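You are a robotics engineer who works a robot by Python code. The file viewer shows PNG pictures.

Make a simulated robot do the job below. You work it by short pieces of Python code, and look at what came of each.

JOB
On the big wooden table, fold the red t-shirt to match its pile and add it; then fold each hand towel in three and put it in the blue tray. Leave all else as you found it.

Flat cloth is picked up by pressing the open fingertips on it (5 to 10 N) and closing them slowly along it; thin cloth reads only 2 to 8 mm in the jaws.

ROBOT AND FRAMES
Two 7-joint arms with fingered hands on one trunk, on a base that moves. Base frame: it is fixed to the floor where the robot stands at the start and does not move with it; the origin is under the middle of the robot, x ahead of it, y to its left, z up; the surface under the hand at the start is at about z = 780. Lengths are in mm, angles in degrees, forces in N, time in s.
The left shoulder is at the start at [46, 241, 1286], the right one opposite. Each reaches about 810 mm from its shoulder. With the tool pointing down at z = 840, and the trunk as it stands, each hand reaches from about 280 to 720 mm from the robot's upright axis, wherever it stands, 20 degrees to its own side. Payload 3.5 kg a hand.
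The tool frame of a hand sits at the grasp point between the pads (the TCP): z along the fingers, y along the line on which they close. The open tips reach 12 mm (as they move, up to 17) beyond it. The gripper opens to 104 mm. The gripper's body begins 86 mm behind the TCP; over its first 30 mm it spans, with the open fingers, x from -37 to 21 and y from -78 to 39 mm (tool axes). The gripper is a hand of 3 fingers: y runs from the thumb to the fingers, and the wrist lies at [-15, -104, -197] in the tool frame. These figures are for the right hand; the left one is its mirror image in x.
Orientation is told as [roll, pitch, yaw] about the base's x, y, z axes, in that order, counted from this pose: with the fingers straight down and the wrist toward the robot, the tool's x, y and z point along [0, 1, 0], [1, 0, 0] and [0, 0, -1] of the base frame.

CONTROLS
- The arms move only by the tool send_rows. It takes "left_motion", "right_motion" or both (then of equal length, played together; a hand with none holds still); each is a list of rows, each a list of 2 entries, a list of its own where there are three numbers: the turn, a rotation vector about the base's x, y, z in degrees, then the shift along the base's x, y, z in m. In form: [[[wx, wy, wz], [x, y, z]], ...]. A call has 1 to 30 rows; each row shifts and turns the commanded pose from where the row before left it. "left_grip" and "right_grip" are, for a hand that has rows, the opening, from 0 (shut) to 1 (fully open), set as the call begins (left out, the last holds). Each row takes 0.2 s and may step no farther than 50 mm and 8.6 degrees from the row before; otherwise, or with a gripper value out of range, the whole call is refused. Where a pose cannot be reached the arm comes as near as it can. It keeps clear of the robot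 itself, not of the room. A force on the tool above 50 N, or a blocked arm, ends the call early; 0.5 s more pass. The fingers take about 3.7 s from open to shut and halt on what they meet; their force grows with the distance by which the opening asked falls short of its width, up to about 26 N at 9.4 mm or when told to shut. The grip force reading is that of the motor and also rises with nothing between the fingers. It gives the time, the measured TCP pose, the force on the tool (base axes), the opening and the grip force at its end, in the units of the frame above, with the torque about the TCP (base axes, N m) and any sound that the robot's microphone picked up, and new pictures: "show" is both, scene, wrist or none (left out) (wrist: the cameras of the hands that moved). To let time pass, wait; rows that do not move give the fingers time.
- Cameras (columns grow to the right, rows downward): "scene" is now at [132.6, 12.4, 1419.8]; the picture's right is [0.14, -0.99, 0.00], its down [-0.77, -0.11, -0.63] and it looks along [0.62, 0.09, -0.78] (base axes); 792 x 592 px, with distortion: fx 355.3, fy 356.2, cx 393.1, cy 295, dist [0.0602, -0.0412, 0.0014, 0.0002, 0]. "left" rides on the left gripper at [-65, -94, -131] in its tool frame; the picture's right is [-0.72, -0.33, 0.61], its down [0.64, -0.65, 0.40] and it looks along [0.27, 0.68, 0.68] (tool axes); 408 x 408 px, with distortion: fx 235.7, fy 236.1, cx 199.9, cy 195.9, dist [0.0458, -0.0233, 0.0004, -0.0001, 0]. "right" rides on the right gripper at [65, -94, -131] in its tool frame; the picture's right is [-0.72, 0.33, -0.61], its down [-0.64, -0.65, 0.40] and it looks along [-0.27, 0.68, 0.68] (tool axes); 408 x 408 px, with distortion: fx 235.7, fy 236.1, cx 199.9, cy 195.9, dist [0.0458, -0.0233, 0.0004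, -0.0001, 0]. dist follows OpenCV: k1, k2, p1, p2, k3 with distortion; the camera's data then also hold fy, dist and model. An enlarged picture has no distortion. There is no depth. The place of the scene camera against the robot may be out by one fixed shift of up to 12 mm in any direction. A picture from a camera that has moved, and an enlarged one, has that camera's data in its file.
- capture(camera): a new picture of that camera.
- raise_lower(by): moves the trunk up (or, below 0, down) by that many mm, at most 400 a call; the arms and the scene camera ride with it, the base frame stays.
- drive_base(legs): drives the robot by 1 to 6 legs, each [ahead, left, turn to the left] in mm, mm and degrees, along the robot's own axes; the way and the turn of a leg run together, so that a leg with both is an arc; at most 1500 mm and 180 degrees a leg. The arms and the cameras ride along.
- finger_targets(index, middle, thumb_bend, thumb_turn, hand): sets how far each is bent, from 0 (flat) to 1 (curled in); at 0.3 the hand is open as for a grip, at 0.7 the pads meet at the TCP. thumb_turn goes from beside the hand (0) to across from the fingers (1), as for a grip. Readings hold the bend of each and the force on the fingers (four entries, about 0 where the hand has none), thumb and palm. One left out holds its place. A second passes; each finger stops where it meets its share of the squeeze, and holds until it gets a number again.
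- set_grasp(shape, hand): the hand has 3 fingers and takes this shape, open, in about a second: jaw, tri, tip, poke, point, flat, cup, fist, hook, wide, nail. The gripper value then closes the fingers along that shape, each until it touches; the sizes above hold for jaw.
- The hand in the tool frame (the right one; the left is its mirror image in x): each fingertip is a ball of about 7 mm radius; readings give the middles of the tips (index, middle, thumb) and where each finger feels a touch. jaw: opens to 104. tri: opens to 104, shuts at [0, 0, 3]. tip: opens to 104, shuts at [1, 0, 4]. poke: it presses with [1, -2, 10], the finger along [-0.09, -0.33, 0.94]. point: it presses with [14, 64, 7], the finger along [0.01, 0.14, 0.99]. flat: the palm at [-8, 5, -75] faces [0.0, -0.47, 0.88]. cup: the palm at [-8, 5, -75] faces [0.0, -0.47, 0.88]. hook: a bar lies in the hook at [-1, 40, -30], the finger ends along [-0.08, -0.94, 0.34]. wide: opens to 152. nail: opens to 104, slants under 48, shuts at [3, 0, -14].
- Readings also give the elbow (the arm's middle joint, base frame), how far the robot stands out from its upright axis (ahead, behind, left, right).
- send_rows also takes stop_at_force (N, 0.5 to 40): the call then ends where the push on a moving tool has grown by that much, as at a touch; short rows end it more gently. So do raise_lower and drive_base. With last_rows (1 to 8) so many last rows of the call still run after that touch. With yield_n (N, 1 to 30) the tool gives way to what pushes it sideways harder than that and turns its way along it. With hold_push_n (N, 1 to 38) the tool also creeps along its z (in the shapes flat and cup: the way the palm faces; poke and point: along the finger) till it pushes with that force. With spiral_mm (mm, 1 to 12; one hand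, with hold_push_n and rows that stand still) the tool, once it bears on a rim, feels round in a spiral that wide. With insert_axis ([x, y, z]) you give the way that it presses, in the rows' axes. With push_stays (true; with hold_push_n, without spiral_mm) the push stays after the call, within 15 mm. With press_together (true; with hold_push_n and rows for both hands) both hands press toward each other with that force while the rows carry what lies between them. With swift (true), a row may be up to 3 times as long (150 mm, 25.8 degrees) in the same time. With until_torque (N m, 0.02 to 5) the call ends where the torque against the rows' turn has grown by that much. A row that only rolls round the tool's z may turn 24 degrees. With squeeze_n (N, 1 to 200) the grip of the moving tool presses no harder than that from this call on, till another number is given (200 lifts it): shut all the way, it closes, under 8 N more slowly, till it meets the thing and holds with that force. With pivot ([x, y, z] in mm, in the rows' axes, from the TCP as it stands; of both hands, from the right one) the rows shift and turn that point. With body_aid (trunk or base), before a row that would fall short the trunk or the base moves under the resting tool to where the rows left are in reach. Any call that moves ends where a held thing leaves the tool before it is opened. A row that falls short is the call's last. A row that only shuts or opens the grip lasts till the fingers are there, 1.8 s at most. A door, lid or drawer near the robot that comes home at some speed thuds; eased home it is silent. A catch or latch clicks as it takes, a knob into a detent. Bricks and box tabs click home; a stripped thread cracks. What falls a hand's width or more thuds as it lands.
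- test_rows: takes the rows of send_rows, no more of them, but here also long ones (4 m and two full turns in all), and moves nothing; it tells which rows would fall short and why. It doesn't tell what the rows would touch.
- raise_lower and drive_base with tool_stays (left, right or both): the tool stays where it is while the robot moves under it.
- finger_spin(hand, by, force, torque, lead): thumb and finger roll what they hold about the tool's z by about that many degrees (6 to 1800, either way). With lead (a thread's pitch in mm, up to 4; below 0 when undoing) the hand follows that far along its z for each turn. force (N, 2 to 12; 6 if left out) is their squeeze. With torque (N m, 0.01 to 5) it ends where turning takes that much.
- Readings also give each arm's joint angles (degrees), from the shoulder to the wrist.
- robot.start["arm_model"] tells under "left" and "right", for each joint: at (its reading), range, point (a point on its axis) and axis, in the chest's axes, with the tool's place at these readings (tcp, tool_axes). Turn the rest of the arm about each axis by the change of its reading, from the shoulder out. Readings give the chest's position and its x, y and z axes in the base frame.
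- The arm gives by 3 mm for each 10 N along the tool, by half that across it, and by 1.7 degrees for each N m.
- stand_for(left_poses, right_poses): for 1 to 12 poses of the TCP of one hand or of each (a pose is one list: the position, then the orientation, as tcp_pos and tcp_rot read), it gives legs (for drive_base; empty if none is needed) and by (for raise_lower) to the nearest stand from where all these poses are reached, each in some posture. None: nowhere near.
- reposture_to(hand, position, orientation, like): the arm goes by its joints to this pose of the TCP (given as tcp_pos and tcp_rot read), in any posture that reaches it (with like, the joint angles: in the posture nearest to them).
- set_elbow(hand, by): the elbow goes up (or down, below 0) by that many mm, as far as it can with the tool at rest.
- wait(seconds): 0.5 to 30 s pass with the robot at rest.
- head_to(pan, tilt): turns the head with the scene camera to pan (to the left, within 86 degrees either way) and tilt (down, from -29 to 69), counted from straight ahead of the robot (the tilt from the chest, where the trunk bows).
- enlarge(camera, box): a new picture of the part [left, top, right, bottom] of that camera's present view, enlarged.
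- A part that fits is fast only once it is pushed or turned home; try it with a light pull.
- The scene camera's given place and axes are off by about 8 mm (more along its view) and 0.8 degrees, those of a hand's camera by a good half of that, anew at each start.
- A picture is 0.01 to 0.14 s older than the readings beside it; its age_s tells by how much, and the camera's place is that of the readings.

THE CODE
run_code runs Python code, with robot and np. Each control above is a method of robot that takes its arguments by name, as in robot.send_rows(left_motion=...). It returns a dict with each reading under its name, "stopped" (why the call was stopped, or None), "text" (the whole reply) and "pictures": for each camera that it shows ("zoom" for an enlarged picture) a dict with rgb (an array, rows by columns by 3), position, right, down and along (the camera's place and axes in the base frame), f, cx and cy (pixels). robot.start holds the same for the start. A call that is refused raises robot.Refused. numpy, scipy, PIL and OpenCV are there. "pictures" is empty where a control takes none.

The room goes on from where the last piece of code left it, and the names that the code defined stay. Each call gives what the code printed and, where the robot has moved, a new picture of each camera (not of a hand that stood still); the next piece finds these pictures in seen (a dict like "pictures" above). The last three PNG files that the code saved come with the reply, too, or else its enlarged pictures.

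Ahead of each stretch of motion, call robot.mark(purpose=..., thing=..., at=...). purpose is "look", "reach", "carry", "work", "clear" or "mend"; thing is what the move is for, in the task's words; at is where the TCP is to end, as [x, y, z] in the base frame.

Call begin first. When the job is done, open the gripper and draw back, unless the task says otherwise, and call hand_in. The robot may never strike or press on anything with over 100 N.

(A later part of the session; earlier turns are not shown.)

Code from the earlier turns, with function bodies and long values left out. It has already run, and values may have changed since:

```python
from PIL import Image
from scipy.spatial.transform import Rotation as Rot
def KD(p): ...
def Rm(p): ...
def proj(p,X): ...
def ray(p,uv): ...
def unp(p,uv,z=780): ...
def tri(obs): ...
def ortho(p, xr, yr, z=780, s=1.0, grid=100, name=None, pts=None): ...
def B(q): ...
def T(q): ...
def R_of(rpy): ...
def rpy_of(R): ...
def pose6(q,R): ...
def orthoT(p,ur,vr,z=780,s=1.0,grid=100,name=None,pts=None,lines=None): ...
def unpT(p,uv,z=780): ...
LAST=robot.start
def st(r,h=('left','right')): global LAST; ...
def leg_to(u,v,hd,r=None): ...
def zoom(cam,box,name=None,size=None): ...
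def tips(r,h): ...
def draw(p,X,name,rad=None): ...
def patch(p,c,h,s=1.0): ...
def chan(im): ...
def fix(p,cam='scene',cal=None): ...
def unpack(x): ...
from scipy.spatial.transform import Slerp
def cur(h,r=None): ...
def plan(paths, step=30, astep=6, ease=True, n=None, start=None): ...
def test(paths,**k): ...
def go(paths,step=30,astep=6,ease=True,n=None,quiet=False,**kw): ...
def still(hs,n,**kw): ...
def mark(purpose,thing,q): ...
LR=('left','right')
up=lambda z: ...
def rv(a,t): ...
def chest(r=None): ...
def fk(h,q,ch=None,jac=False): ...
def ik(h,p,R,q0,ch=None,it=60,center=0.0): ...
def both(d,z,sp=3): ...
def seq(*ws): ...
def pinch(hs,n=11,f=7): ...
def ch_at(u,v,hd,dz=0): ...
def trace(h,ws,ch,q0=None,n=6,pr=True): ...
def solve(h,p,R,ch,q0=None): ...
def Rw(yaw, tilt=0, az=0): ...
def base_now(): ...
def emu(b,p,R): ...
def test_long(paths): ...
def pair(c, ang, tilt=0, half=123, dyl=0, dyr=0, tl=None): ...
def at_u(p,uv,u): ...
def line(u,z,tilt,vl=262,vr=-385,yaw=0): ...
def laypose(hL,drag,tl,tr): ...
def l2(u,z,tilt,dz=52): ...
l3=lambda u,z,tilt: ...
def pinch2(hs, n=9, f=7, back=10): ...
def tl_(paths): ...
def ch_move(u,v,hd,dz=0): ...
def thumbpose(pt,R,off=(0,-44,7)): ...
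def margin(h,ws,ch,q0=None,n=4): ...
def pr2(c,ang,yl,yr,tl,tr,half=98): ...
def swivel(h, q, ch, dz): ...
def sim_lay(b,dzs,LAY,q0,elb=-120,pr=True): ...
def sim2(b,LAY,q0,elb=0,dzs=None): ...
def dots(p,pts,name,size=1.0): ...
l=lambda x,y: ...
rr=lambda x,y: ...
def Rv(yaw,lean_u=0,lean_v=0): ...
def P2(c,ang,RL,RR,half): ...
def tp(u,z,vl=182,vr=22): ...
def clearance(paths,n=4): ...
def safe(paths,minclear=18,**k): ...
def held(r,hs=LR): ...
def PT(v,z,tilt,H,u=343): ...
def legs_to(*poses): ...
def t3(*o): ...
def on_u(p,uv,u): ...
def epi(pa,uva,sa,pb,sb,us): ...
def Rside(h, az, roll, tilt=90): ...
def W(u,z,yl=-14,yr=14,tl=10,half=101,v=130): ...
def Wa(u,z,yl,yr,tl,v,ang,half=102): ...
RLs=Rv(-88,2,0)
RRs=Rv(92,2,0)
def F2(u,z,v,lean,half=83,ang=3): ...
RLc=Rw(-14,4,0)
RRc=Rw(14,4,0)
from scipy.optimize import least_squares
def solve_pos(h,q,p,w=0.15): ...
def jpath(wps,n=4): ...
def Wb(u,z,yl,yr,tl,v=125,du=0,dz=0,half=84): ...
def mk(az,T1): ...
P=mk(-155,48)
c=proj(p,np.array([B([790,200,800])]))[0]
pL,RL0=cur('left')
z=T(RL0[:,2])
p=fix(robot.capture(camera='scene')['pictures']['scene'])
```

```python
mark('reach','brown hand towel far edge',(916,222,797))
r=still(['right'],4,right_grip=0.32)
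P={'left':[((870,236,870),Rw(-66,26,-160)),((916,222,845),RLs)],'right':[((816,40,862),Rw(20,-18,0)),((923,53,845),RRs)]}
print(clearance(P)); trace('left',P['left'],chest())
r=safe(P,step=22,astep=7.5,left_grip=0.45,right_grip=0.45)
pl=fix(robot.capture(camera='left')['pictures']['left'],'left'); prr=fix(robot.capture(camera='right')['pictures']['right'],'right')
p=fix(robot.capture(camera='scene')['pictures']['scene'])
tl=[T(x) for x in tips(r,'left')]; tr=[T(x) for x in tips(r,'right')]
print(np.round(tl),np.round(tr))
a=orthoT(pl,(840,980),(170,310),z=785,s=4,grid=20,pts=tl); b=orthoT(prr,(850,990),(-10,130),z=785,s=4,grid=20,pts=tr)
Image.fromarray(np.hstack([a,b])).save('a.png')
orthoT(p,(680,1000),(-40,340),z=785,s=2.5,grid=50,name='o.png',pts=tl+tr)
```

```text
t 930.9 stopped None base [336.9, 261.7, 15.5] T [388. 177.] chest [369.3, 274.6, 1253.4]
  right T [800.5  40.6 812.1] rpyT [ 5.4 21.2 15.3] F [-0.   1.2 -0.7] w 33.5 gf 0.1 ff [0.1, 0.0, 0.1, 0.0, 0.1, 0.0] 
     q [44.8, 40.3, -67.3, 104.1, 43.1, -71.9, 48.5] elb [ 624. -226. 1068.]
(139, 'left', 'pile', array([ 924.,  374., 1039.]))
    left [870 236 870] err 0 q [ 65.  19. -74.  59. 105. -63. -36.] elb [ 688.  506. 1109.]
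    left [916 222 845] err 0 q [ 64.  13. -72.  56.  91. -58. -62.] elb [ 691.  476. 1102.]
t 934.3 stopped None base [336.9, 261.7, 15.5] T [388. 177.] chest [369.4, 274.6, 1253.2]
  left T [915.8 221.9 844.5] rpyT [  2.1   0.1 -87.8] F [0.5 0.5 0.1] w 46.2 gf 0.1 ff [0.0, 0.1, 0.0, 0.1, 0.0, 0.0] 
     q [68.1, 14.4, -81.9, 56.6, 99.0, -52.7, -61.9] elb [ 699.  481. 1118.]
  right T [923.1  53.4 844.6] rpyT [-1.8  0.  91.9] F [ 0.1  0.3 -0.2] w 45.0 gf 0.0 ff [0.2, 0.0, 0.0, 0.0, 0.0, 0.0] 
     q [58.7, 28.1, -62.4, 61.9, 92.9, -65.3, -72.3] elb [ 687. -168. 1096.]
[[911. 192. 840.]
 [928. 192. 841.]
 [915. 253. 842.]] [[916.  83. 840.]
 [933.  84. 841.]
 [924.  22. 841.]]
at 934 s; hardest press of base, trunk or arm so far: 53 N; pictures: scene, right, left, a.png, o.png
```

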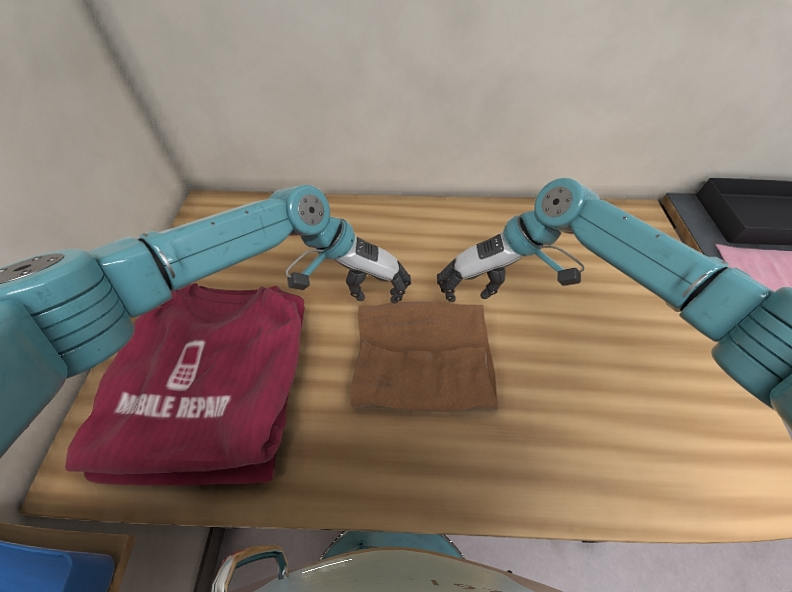

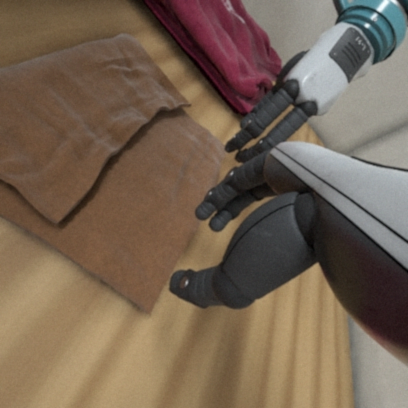

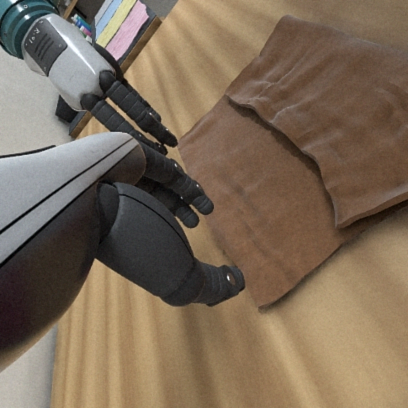

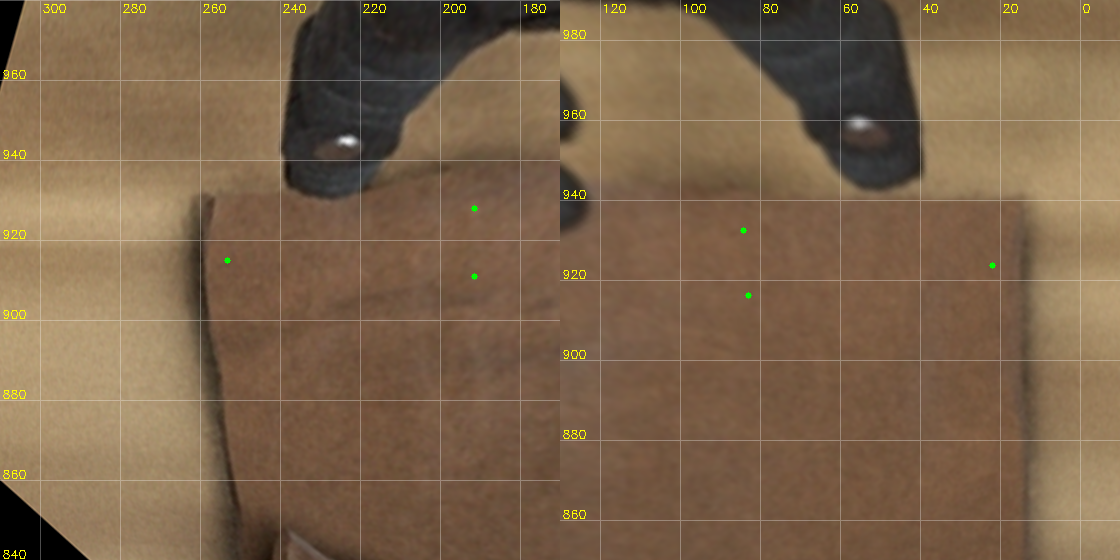

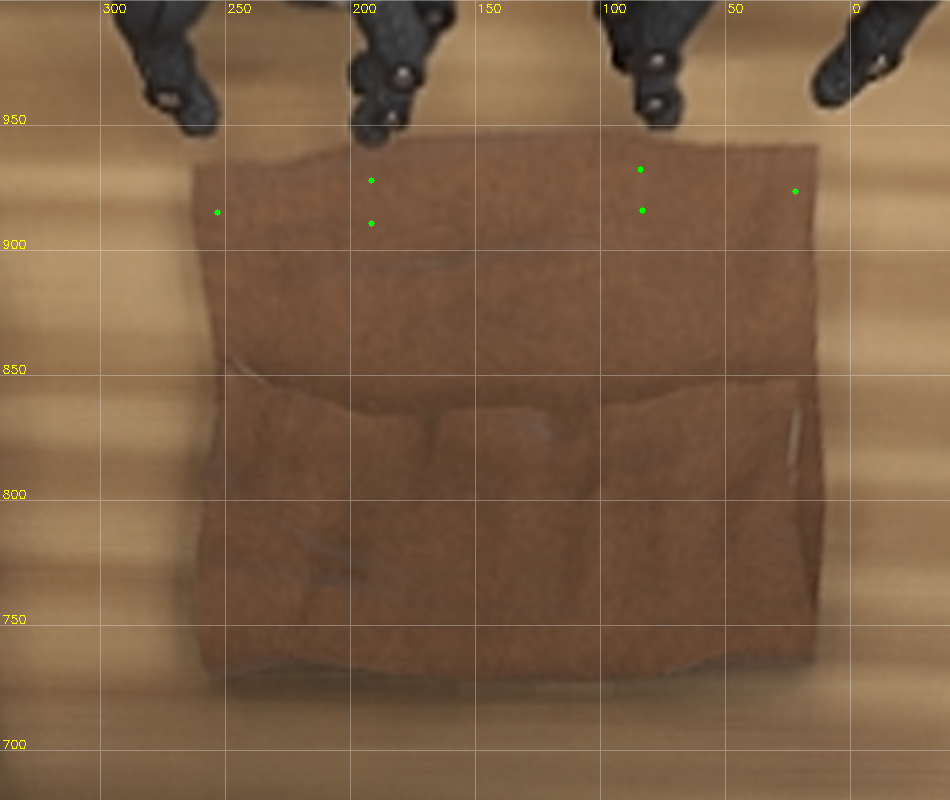

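```python
r=safe({'left':[((918,221,815),RLs),((918,221,800),RLs)],'right':[((926,52,815),RRs),((926,52,800),RRs)]},step=18)
r=pinch(LR,11,8)
print([r[h+'_fingertips'] for h in LR])
mark('work','brown hand towel',(772,219,838))
r=safe({'left':[((905,220,835),Rv(-88,6,0))],'right':[((912,53,835),Rv(92,6,0))]},step=15)
print(held(r))
ch=chest()
def elbow_q(h,q,dz):
    p0,R0,pts=fk(h,q,ch); ez=pts[3][2]
    for s in np.linspace(0,1,6)[1:]:
        def f(x):
            pp,R,pt=fk(h,x,ch); return np.r_[pp-p0,np.degrees(Rot.from_matrix(R@R0.T).as_rotvec())*3,pt[3][2]-ez-dz*s]
        q=least_squares(f,q).x
    return q
P=seq(F2(866,874,137,18,ang=2),F2(812,870,136,28,ang=1.5),F2(774,833,136,47,ang=1),F2(776,838,136,58,ang=1))
for dz in (0,20,35,50):
    print(dz); trace('left',P['left'],ch,q0=elbow_q('left',np.array(LAST['left_joint angles'],float),dz),n=8)
```

```text
t 935.5 stopped None base [336.9, 261.7, 15.5] T [388. 177.] chest [369.3, 274.7, 1253.2]
  left T [917.6 220.9 800.1] rpyT [  1.9  -0.1 -88.1] F [0.8 0.1 0.4] w 46.2 gf 0.1 ff [0.0, 0.0, 0.1, 0.1, 0.0, 0.0] 
     q [63.8, 8.6, -79.3, 43.7, 100.6, -52.3, -72.5] elb [ 693.  451. 1098.]
  right T [925.9  51.4 800.1] rpyT [-1.8  0.  91.7] F [ 0.8  0.4 -0.7] w 45.0 gf 0.0 ff [0.0, 0.1, 0.1, 0.1, 0.0, 0.0] 
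     q [56.4, 23.3, -61.5, 51.0, 93.2, -63.2, -80.7] elb [ 687. -144. 1082.]
t 936.8 stopped None base [336.9, 261.7, 15.5] T [388. 177.] chest [368.0, 274.3, 1253.4]
  left T [918.1 220.4 794.9] rpyT [  2.   -0.3 -88.1] F [-0.5  0.9  8.9] w 47.1 gf 0.2 ff [0.1, 0.0, 0.0, 0.0, 0.0, 0.0] 
     q [63.3, 7.4, -78.6, 40.9, 101.0, -52.5, -74.7] elb [ 693.  444. 1096.]
  right T [926.4  52.2 793.3] rpyT [-2.  -0.1 91.6] F [ 0.4 -1.5  8.3] w 47.1 gf 0.1 ff [0.0, 0.0, 0.1, 0.0, 0.1, 0.1] 
     q [56.1, 22.0, -61.1, 48.4, 93.3, -62.8, -82.6] elb [ 688. -138. 1079.]
t 942.4 stopped None base [336.9, 261.7, 15.5] T [388. 177.] chest [367.8, 274.4, 1253.3]
  left T [919.1 219.6 794.9] rpyT [  2.1  -0.5 -88. ] F [-0.1  0.2  9.3] w 1.2 gf 26.3 ff [0.0, 0.0, 0.1, 0.1, 0.1, 0.0] 
     q [63.2, 7.0, -78.1, 40.2, 101.1, -52.5, -75.2] elb [ 692.  443. 1095.]
  right T [926.6  53.3 793.1] rpyT [-2.4 -0.4 91.9] F [0.2 0.8 7.3] w 3.4 gf 25.1 ff [0.0, 0.0, 0.1, 0.1, 0.0, 0.0] 
     q [56.0, 22.0, -60.9, 48.3, 93.5, -62.7, -83.3] elb [ 688. -138. 1079.]
[[[-5.5, 18.2, 2.9], [11.6, 14.5, 4.4], [-0.8, 3.3, 1.5]], [[6.1, 19.8, 3.5], [-11.2, 17.0, 4.2], [-0.7, 4.4, 1.5]]]
t 943.9 stopped None base [336.9, 261.7, 15.5] T [388. 177.] chest [369.4, 274.6, 1253.2]
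  left T [904.2 221.3 830.9] rpyT [  5.6   0.1 -87.9] F [ 0.7  0.5 -0.2] w 0.9 gf 26.2 ff [0.0, 0.0, 0.0, 0.0, 0.0, 0.1] 
     q [65.2, 17.5, -81.9, 63.9, 92.6, -48.1, -58.3] elb [ 689.  497. 1106.]
  right T [911.2  51.5 830.2] rpyT [-5.8  0.8 91.8] F [ 0.7  0.2 -0.9] w 3.1 gf 26.2 ff [0.0, 0.0, 0.0, 0.1, 0.0, 0.1] 
     q [54.3, 31.4, -61.7, 69.8, 88.1, -60.4, -70.1] elb [ 670. -184. 1084.]
  !! left off by 4.4 []
  !! right off by 5.1 []
True
0
    left [863. 220. 874.] err 0 q [ 62.  30. -80.  95.  64. -44. -34.] elb [ 661.  557. 1103.]
    left [810. 219. 870.] err 0 q [ 49.  35. -77. 113.  36. -46. -21.] elb [ 615.  580. 1066.]
    left [773. 219. 833.] err 0 q [ 25.  35. -71. 116.  -5. -38. -18.] elb [ 525.  579. 1008.]
    left [775. 219. 838.] err 0 q [ 15.  33. -65. 114. -22. -31. -18.] elb [485. 570. 991.]
20
    left [863. 220. 874.] err 0 q [ 68.  30. -89.  95.  67. -39. -30.] elb [ 674.  560. 1127.]
    left [810. 219. 870.] err 0 q [ 54.  36. -82. 113.  35. -44. -16.] elb [ 627.  583. 1082.]
    left [773. 219. 833.] err 0 q [ 29.  36. -75. 116.  -7. -38. -13.] elb [ 537.  583. 1015.]
    left [775. 219. 838.] err 0 q [ 18.  34. -69. 114. -25. -32. -12.] elb [497. 574. 996.]
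35
    left [863. 220. 874.] err 0 q [ 74.  30. -96.  95.  68. -34. -27.] elb [ 683.  559. 1147.]
    left [810. 219. 870.] err 0 q [ 58.  36. -87. 113.  34. -42. -12.] elb [ 635.  585. 1093.]
    left [773. 219. 833.] err 0 q [ 31.  37. -78. 116.  -8. -39.  -9.] elb [ 545.  585. 1021.]
    left [775. 219. 838.] err 0 q [ 21.  35. -72. 114. -27. -33.  -9.] elb [ 505.  577. 1001.]
50
    left [863. 220. 874.] err 0 q [  80.   29. -105.   95.   70.  -29.  -23.] elb [ 694.  555. 1170.]
    left [810. 219. 870.] err 0 q [ 62.  36. -91. 113.  33. -40.  -8.] elb [ 644.  585. 1106.]
    left [773. 219. 833.] err 0 q [ 34.  37. -82. 116. -10. -39.  -5.] elb [ 555.  587. 1027.]
    left [775. 219. 838.] err 0 q [ 23.  36. -75. 114. -29. -34.  -5.] elb [ 515.  580. 1005.]
at 944 s; hardest press of base, trunk or arm so far: 53 N; pictures: scene, right, left
```

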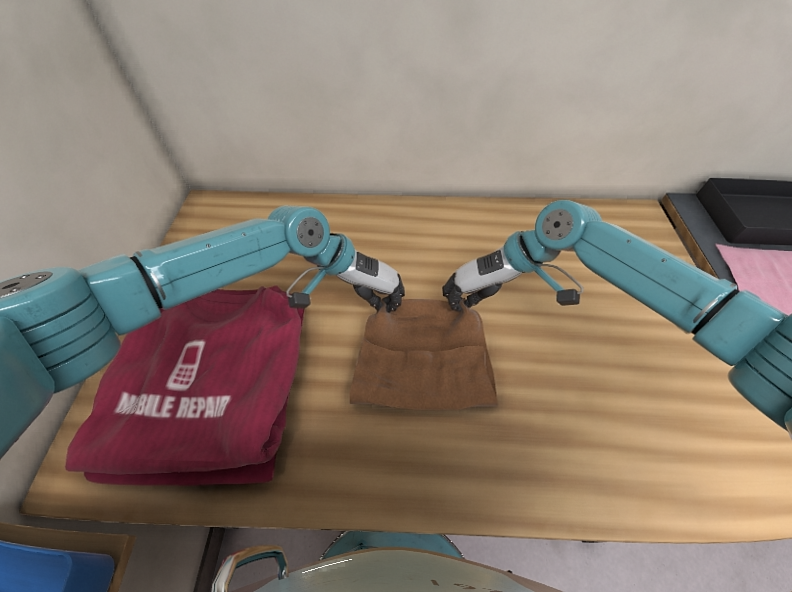

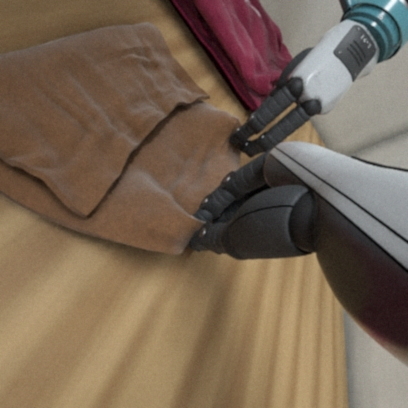

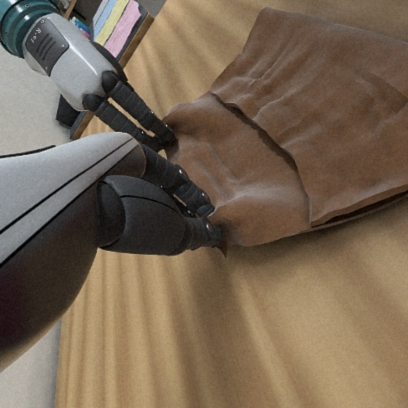

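```python
q2,_=trace('left',P['left'][:2],ch,n=8,pr=False)
for dz in (60,80,100,120):
    qq=elbow_q('left',q2,dz); print(dz,np.round(qq),np.round(fk('left',qq,ch)[2][3])); q3,_=trace('left',P['left'][2:]+[((745,222,850),Rv(-88,56,0)),((735,222,885),Rv(-88,40,0)),((750,212,868),RLc)],ch,q0=qq,n=8)
```

```text
60 [ 68.  35. -99. 113.  31. -37.  -1.] [ 658.  584. 1126.]
    left [773. 219. 833.] err 0 q [ 38.  37. -87. 116. -13. -40.   1.] elb [ 569.  589. 1037.]
    left [775. 219. 838.] err 0 q [ 27.  37. -80. 114. -31. -36.   1.] elb [ 529.  584. 1013.]
    left [745 222 850] err 0 q [ 24.  39. -79. 121. -28. -40.  -4.] elb [ 513.  593. 1013.]
    left [735 222 885] err 0 q [ 34.  40. -77. 131.   5. -52. -12.] elb [ 554.  599. 1036.]
    left [750 212 868] err 0 q [ 12.  11. -51. 122. -12. -85.  36.] elb [486. 463. 956.]
80 [  74.   34. -106.  113.   27.  -35.    7.] [ 670.  580. 1146.]
    left [773. 219. 833.] err 0 q [ 43.  37. -92. 116. -15. -41.   6.] elb [ 583.  589. 1047.]
    left [775. 219. 838.] err 0 q [ 32.  37. -85. 114. -33. -38.   6.] elb [ 544.  586. 1021.]
    left [745 222 850] err 0 q [ 28.  39. -83. 121. -30. -42.   1.] elb [ 526.  595. 1020.]
    left [735 222 885] err 0 q [ 38.  40. -81. 131.   4. -52.  -9.] elb [ 563.  602. 1043.]
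    left [750 212 868] err 0 q [ 15.  13. -54. 122. -11. -86.  39.] elb [496. 472. 959.]
100 [  79.   33. -112.  113.   23.  -32.   16.] [ 682.  574. 1166.]
    left [773. 219. 833.] err 0 q [ 48.  37. -98. 116. -17. -42.  12.] elb [ 598.  589. 1058.]
    left [775. 219. 838.] err 0 q [ 36.  37. -90. 114. -35. -40.  11.] elb [ 559.  587. 1030.]
    left [745 222 850] err 0 q [ 32.  39. -88. 121. -32. -43.   5.] elb [ 539.  597. 1026.]
    left [735 222 885] err 0 q [ 40.  41. -84. 131.   3. -52.  -5.] elb [ 572.  603. 1051.]
    left [750 212 868] err 0 q [ 17.  15. -56. 122. -10. -86.  42.] elb [506. 479. 963.]
120 [  84.   31. -119.  113.   18.  -30.   25.] [ 693.  566. 1186.]
    left [773. 219. 833.] err 0 q [  53.   36. -103.  116.  -19.  -43.   18.] elb [ 614.  586. 1070.]
    left [775. 219. 838.] err 0 q [ 41.  37. -96. 114. -36. -43.  15.] elb [ 574.  587. 1039.]
    left [745 222 850] err 0 q [ 35.  39. -92. 121. -33. -45.   9.] elb [ 552.  597. 1033.]
    left [735 222 885] err 0 q [ 44.  41. -87. 131.   2. -52.  -2.] elb [ 581.  604. 1058.]
    left [750 212 868] err 0 q [ 19.  16. -58. 122.  -9. -87.  44.] elb [516. 487. 967.]
at 944 s; hardest press of base, trunk or arm so far: 53 N; pictures: none, as the robot has not moved
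```

```python
r=st(robot.set_elbow(hand='left',by=80),['left'])
P=seq(F2(868,874,137,18,half=85,ang=2),F2(814,870,136,28,half=85,ang=1.5),F2(778,838,136,48,half=85,ang=1),F2(776,838,136,60,half=85,ang=1))
print(robot.test_rows(**plan(P,step=20))['text'].split('\n')[0][:200],clearance(P)); trace('left',P['left'],chest(),n=8)
r=safe({h:P[h][:2] for h in LR},step=20,minclear=40)
P2_={h:P[h][2:] for h in LR}; print(clearance(P2_))
r=safe(P2_,step=20,minclear=40)
zl=fix(zoom('left',[190,180,330,320],'zl.png',2),'left')
zr=fix(zoom('right',[85,180,225,320],'zr.png',2),'right')
p=fix(robot.capture(camera='scene')['pictures']['scene'])
orthoT(p,(680,900),(-40,320),z=797,s=2.5,grid=50,name='o.png')
```

```text
t 945.4 stopped None base [336.9, 261.7, 15.5] T [388. 177.] chest [369.3, 274.7, 1252.9]
  left T [904.7 221.2 830.6] rpyT [  5.8   0.  -88.1] F [ 0.8  0.  -0.2] w 0.9 gf 26.4 ff [0.1, 0.1, 0.0, 0.1, 0.0, 0.0] 
     q [85.1, 13.5, -121.2, 63.7, 137.2, -28.9, -73.1] elb [ 723.  481. 1183.]
every row is in reach (50, 'left', 'pile', array([609., 326., 946.]))
    left [865. 222. 874.] err 0 q [  95.   22. -127.   95.   70.  -13.   -8.] elb [ 717.  528. 1233.]
    left [812. 221. 870.] err 0 q [  70.   35. -101.  112.   30.  -36.    1.] elb [ 661.  584. 1133.]
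    left [777. 221. 838.] err 0 q [ 40.  38. -88. 117. -14. -40.   2.] elb [ 573.  591. 1041.]
    left [775. 221. 838.] err 0 q [ 27.  37. -81. 114. -36. -36.   3.] elb [ 527.  585. 1012.]
t 947.5 stopped None base [336.9, 261.7, 15.5] T [388. 177.] chest [369.4, 274.6, 1253.7]
  left T [812.4 221.1 870.4] rpyT [ 27.9  -0.9 -88.2] F [ 0.4  0.2 -0.5] w 0.9 gf 26.0 ff [0.1, 0.0, 0.1, 0.1, 0.0, 0.0] 
     q [105.0, 13.1, -146.6, 112.2, 163.9, 29.0, -96.5] elb [ 728.  488. 1279.]
  right T [816.2  51.1 870. ] rpyT [-27.8   1.1  92. ] F [ 0.6 -0.1 -0.7] w 2.5 gf 25.9 ff [0.0, 0.0, 0.1, 0.0, 0.0, 0.0] 
     q [38.8, 53.4, -62.8, 117.4, 53.1, -41.5, -42.1] elb [ 581. -279. 1092.]
(50, 'left', 'pile', array([609., 326., 946.]))
t 949.3 stopped None base [336.9, 261.7, 15.5] T [388. 177.] chest [369.6, 274.7, 1252.5]
  left T [774.1 220.8 838. ] rpyT [ 60.3  -1.8 -89. ] F [-1.3 -0.1 -0.7] w 0.9 gf 26.0 ff [0.1, 0.0, 0.0, 0.1, 0.1, 0.0] 
     q [74.8, 20.1, -139.9, 113.9, 141.2, 67.8, -127.9] elb [ 693.  519. 1128.]
  right T [777.9  51.1 838.2] rpyT [-60.1   1.7  90.8] F [ 0.6 -0.6 -1.6] w 2.5 gf 25.6 ff [0.1, 0.0, 0.1, 0.0, 0.1, 0.0] 
     q [-3.5, 46.3, -43.0, 120.1, -12.4, -18.7, -31.0] elb [ 447. -262. 1027.]
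at 950 s; hardest press of base, trunk or arm so far: 53 N; pictures: scene, right, left, zl.png, zr.png, o.png
```

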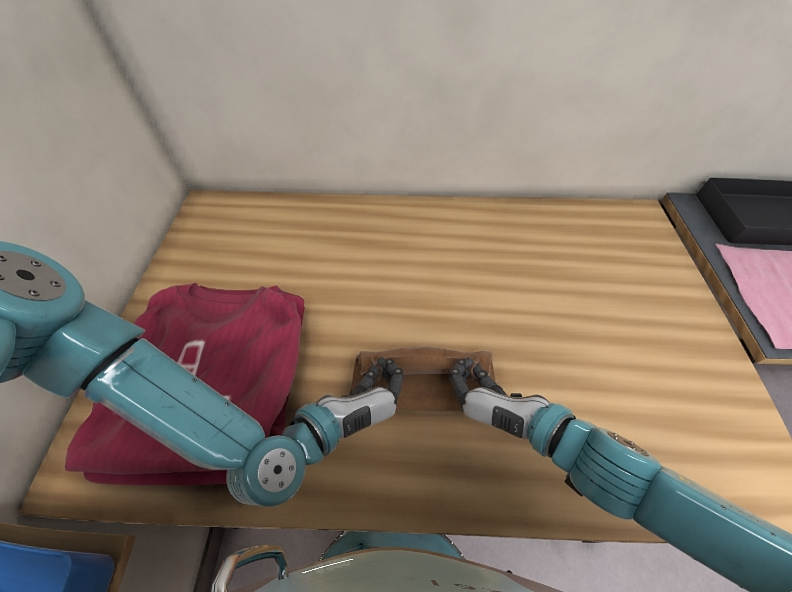

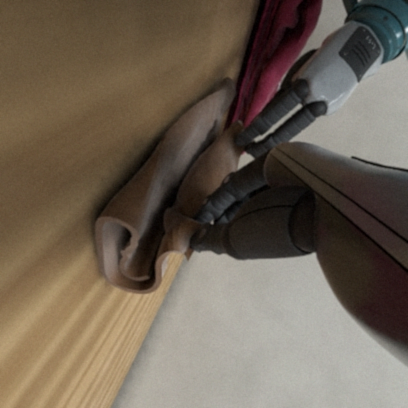

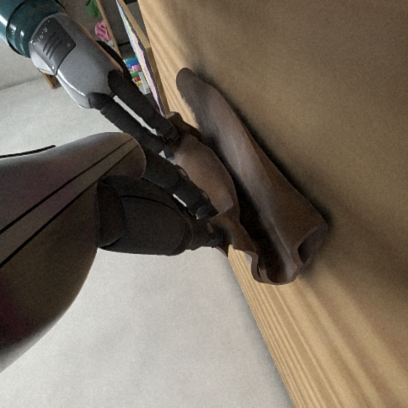

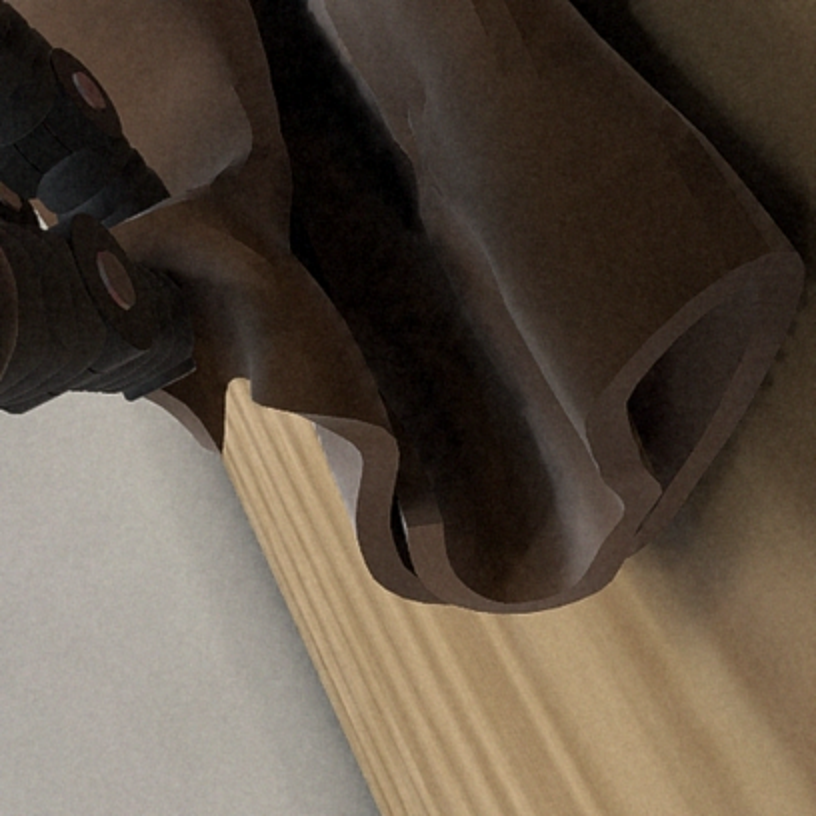

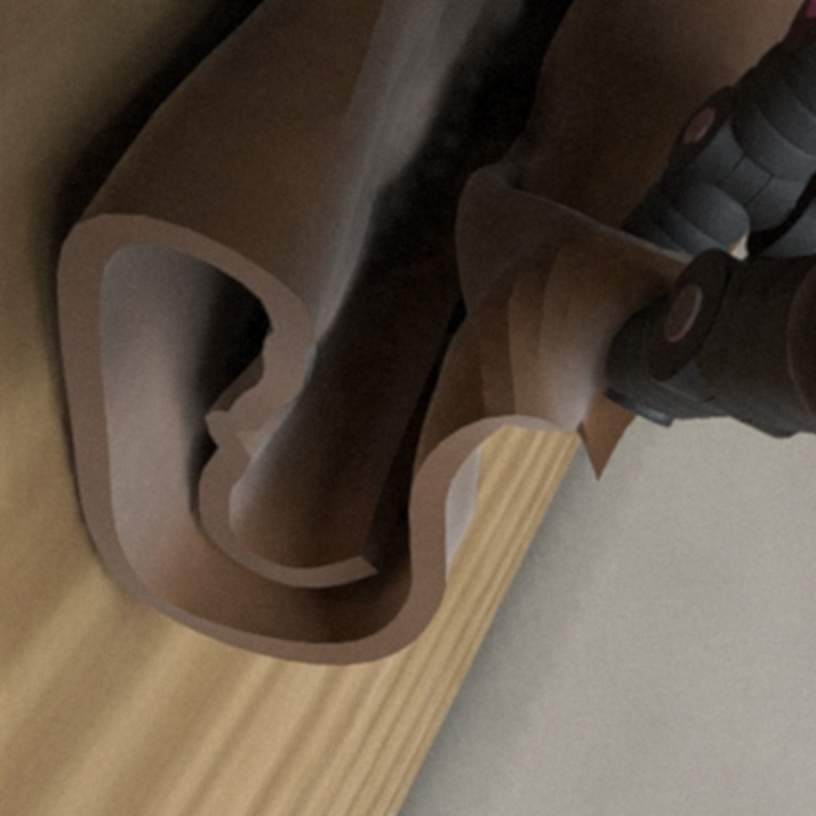

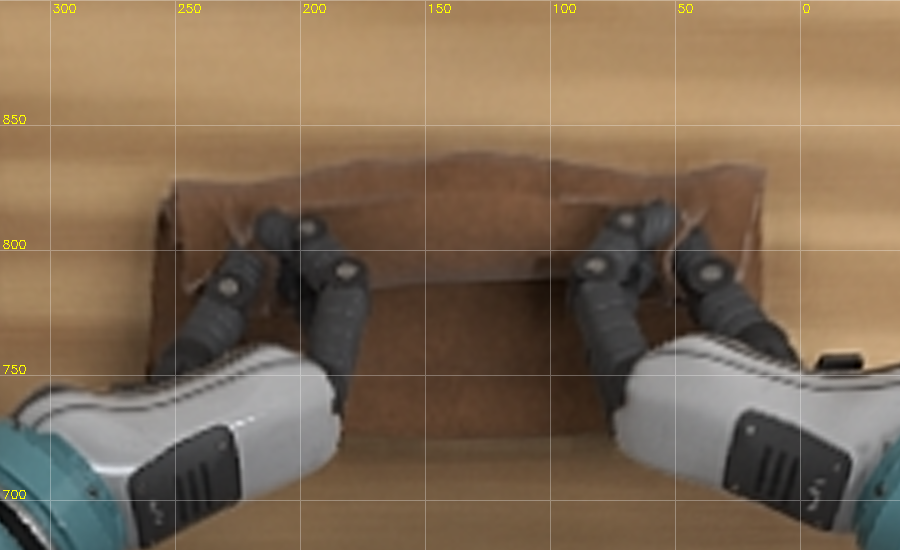

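```python
r=safe(seq(F2(772,831,136,60,half=85,ang=1)),step=20)
mark('clear','brown hand towel',(735,226,880))
r=still(LR,5,left_grip=0.45,right_grip=0.45)
P=seq(F2(742,846,136,58,half=87,ang=1),F2(732,882,136,47,half=88,ang=1))
t=robot.test_rows(**plan(P,step=15))['text']; print(t[:160].split('\n')[0],clearance(P))
r=safe(P,step=15)
zl=fix(zoom('left',[190,130,400,340],'zl.png',2),'left')
zr=fix(zoom('right',[10,130,220,340],'zr.png',2),'right')
p=fix(robot.capture(camera='scene')['pictures']['scene'])
orthoT(p,(680,900),(-40,320),z=797,s=2.5,grid=50,name='o.png')
```

```text
t 950.4 stopped None base [336.9, 261.7, 15.5] T [388. 177.] chest [369.4, 274.6, 1252.8]
  left T [769.8 220.4 830.9] rpyT [ 59.7  -1.9 -89. ] F [-0.8 -0.3 -0.5] w 0.9 gf 26.0 ff [0.0, 0.1, 0.0, 0.0, 0.0, 0.0] 
     q [72.7, 21.0, -138.7, 113.0, 140.3, 66.7, -128.6] elb [ 688.  523. 1120.]
  right T [773.4  50.5 830.9] rpyT [-60.    1.7  91.3] F [ 0.7 -1.4 -1.2] w 2.5 gf 26.5 ff [0.0, 0.0, 0.0, 0.0, 0.0, 0.0] 
     q [-4.5, 45.9, -42.7, 118.9, -13.3, -17.0, -31.1] elb [ 442. -261. 1027.]
t 952.4 stopped None base [336.9, 261.7, 15.5] T [388. 177.] chest [369.4, 274.6, 1252.8]
  left T [769.8 220.6 830.9] rpyT [ 59.7  -1.9 -89. ] F [-0.8 -0.2 -0.4] w 46.5 gf 0.0 ff [0.1, 0.1, 0.1, 0.0, 0.0, 0.0] 
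     q [72.7, 21.0, -138.7, 113.0, 140.3, 66.7, -128.6] elb [ 688.  524. 1120.]
  right T [773.1  50.9 831. ] rpyT [-60.    1.7  91.3] F [ 0.4 -1.  -1.2] w 46.8 gf 0.1 ff [0.0, 0.0, 0.0, 0.0, 0.0, 0.0] 
     q [-4.5, 45.9, -42.7, 118.9, -13.3, -17.0, -31.1] elb [ 442. -261. 1027.]
every row is in reach (49, 'left', 'pile', array([599., 326., 945.]))
t 954.0 stopped None base [336.9, 261.7, 15.5] T [388. 177.] chest [369.3, 274.6, 1253.5]
  left T [730.7 223.9 881.9] rpyT [ 47.   -1.2 -88.7] F [-0.6  0.2 -1. ] w 46.5 gf 0.1 ff [0.0, 0.1, 0.0, 0.0, 0.1, 0.1] 
     q [74.8, 31.5, -127.5, 131.0, 158.7, 60.7, -143.2] elb [ 673.  570. 1141.]
  right T [733.5  47.9 882. ] rpyT [-46.9   1.8  91.2] F [ 0.8 -0.2 -1.3] w 46.8 gf 0.1 ff [0.0, 0.0, 0.1, 0.0, 0.0, 0.0] 
     q [1.9, 57.0, -47.1, 137.0, 5.3, -35.8, -29.5] elb [ 470. -298. 1069.]
at 954 s; hardest press of base, trunk or arm so far: 53 N; pictures: scene, right, left, zl.png, zr.png, o.png
```

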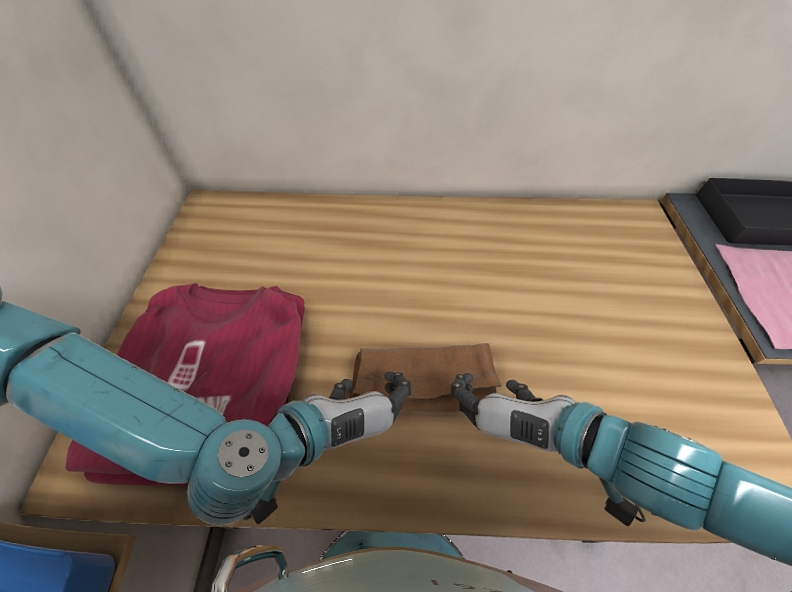

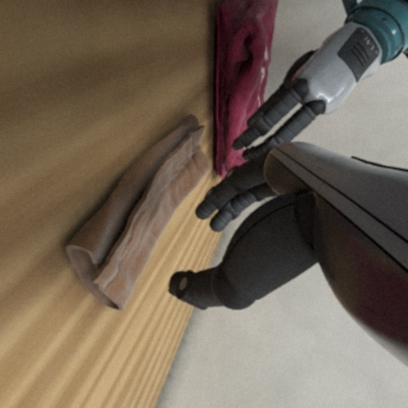

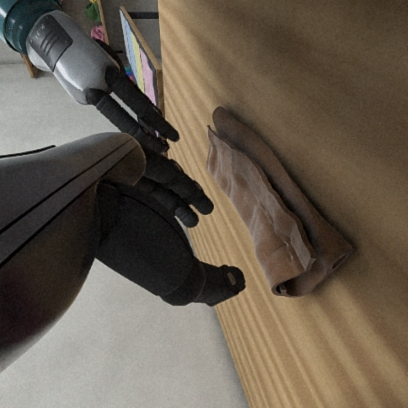

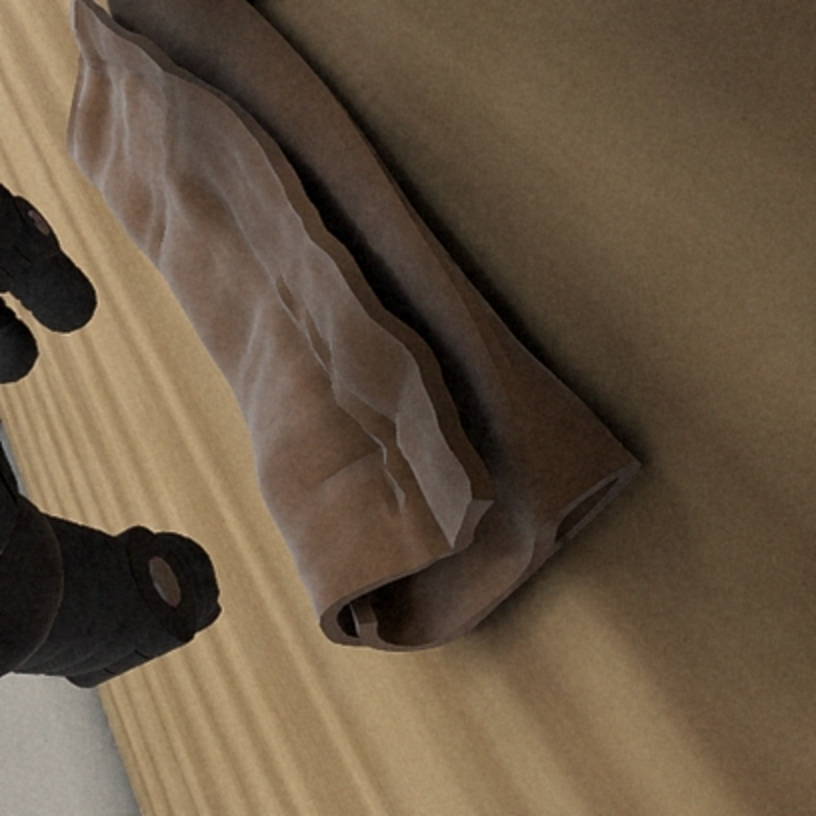

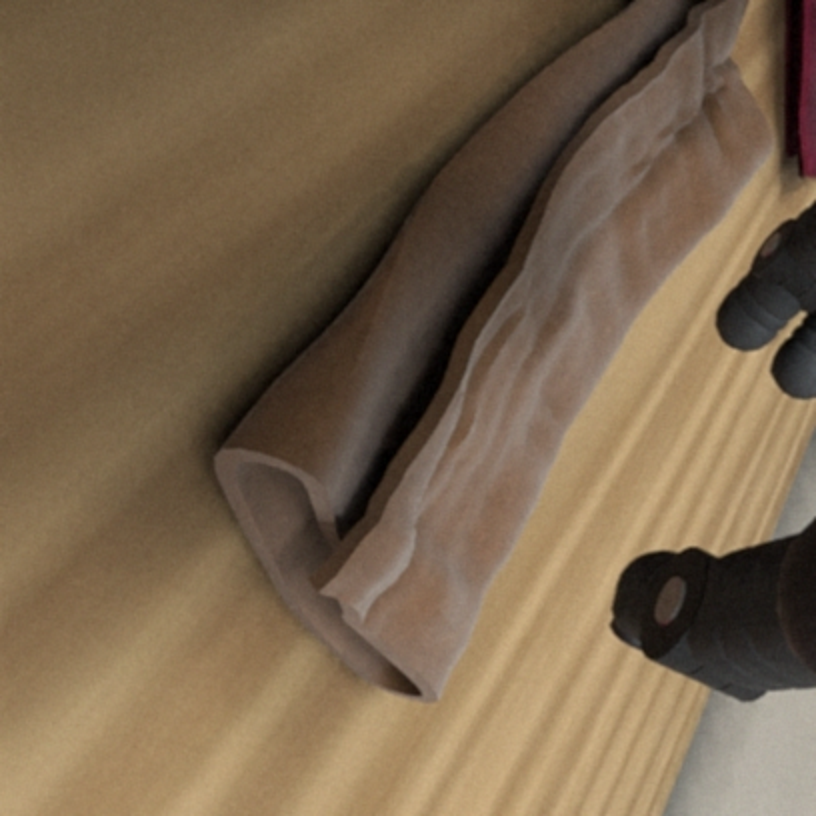

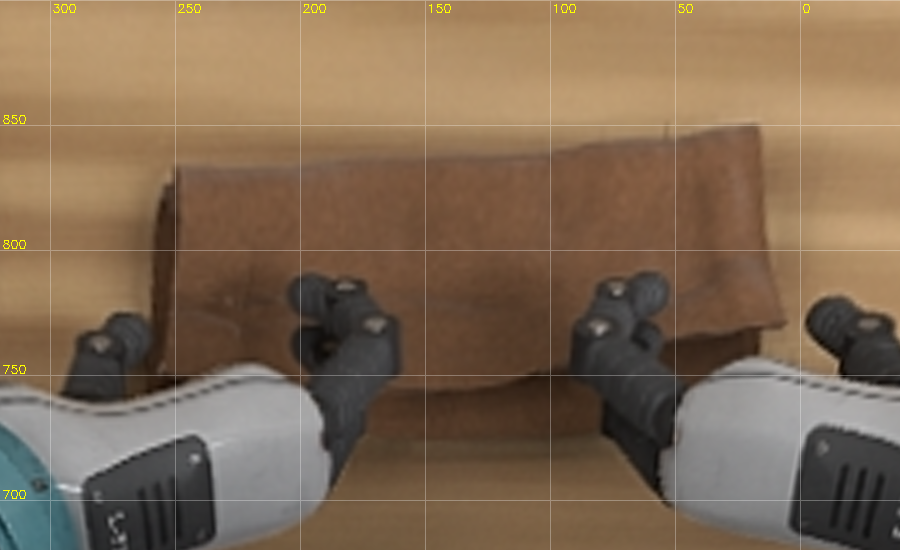

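```python
ch=chest(); q0=np.array(LAST['left_joint angles'],float)
o=jpath([((790,225,890),(150,15,-110)),((830,225,885),(135,-30,-85))])
cands=[[(o[3][0],o[3][1]),(o[7][0],o[7][1]),((815,224,885),Rv(-78,0,lv)),((752,220,868),RLc)] for lv in (6,12,18)]
R0r=cur('right')[1]; slr=Slerp([0,1],Rot.from_matrix([R0r,RRc]))
right=[((745,47,885),slr(.22).as_matrix()),((752,48,885),slr(.42).as_matrix()),((756,50,882),slr(.6).as_matrix()),((758,53,868),RRc)]
for c in cands:
    P={'left':c,'right':right}
    rows=plan(P,step=40,astep=8); t=robot.test_rows(**rows)['text'].split('\n')[0]; print(len(rows['left_motion']),t[:150])
    if 'every row' in t: break
else: raise SystemExit
print(clearance(P)); trace('left',P['left'],ch,n=8)
```

```text
21 every row is in reach
(24, 'left', 'tray', array([434., 414., 949.]))
    left [790. 225. 890.] err 0 q [  84.   40. -123.  115.  150.   15. -110.] elb [ 664.  608. 1187.]
    left [830. 225. 885.] err 0 q [  84.   30. -111.   88.  130.  -32.  -82.] elb [ 695.  562. 1189.]
    left [815 224 885] err 0 q [  96.   23. -122.   98.   87.  -28.   -5.] elb [ 717.  529. 1239.]
    left [752 220 868] err 0 q [ 58.  26. -97. 123.   9. -86.  84.] elb [ 653.  539. 1078.]
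at 954 s; hardest press of base, trunk or arm so far: 53 N; pictures: scene
```

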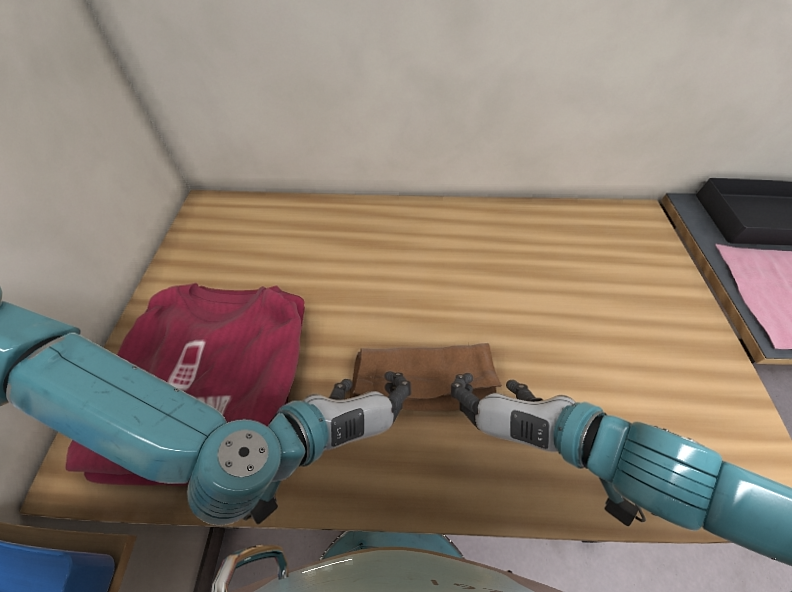

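```python
mark('reach','brown hand towel',(743,220,801))
r=safe({h:P[h][:3] for h in LR},step=40,astep=8,left_grip=0.52,right_grip=0.52)
P3={h:P[h][3:] for h in LR}; print(clearance(P3))
r=safe(P3,step=40,astep=8,minclear=25)
p=fix(robot.capture(camera='scene')['pictures']['scene'])
pl=fix(robot.capture(camera='left')['pictures']['left'],'left'); prr=fix(robot.capture(camera='right')['pictures']['right'],'right')
a=orthoT(pl,(690,860),(120,290),z=795,s=3.4,grid=20); b=orthoT(prr,(690,860),(-30,140),z=795,s=3.4,grid=20)
Image.fromarray(np.hstack([a,b])).save('a.png')
```

```text
t 957.1 stopped None base [336.9, 261.7, 15.5] T [388. 177.] chest [369.4, 274.7, 1253.3]
  left T [814.8 224.7 884.8] rpyT [  1.2   5.8 -77.9] F [ 0.7  0.4 -0.4] w 52.4 gf 0.0 ff [0.0, 0.0, 0.1, 0.0, 0.0, 0.1] 
     q [111.9, 7.6, -146.9, 98.4, 136.7, -4.9, -36.6] elb [ 727.  459. 1314.]
  right T [755.7  49.8 881.8] rpyT [-20.   -9.6  45.4] F [ 0.2 -0.  -0.7] w 52.7 gf 0.1 ff [0.0, 0.0, 0.0, 0.0, 0.0, 0.0] 
     q [-4.4, 32.8, -31.6, 136.9, 1.4, -62.6, 0.7] elb [ 438. -209.  989.]
(119, 'left', 'wall', array([ 697.,  557., 1184.]))
t 961.2 stopped None base [336.9, 261.7, 15.5] T [388. 177.] chest [369.3, 274.6, 1252.9]
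  left T [751.9 219.9 868. ] rpyT [  1.1  -3.9 -13.8] F [ 0.8  0.8 -0.2] w 52.4 gf 0.0 ff [0.1, 0.1, 0.0, 0.0, 0.0, 0.1] 
     q [44.9, 25.9, -83.5, 123.1, 3.3, -87.8, 71.6] elb [ 612.  537. 1034.]
  right T [758.6  52.8 868.5] rpyT [-1.1 -4.  13.7] F [ 1.1  0.4 -0.4] w 52.7 gf 0.1 ff [0.1, 0.1, 0.1, 0.0, 0.0, 0.0] 
     q [-4.9, 15.7, -24.2, 133.3, -3.4, -78.4, 18.1] elb [ 428. -129.  958.]
at 961 s; hardest press of base, trunk or arm so far: 53 N; pictures: scene, right, left, a.png
```

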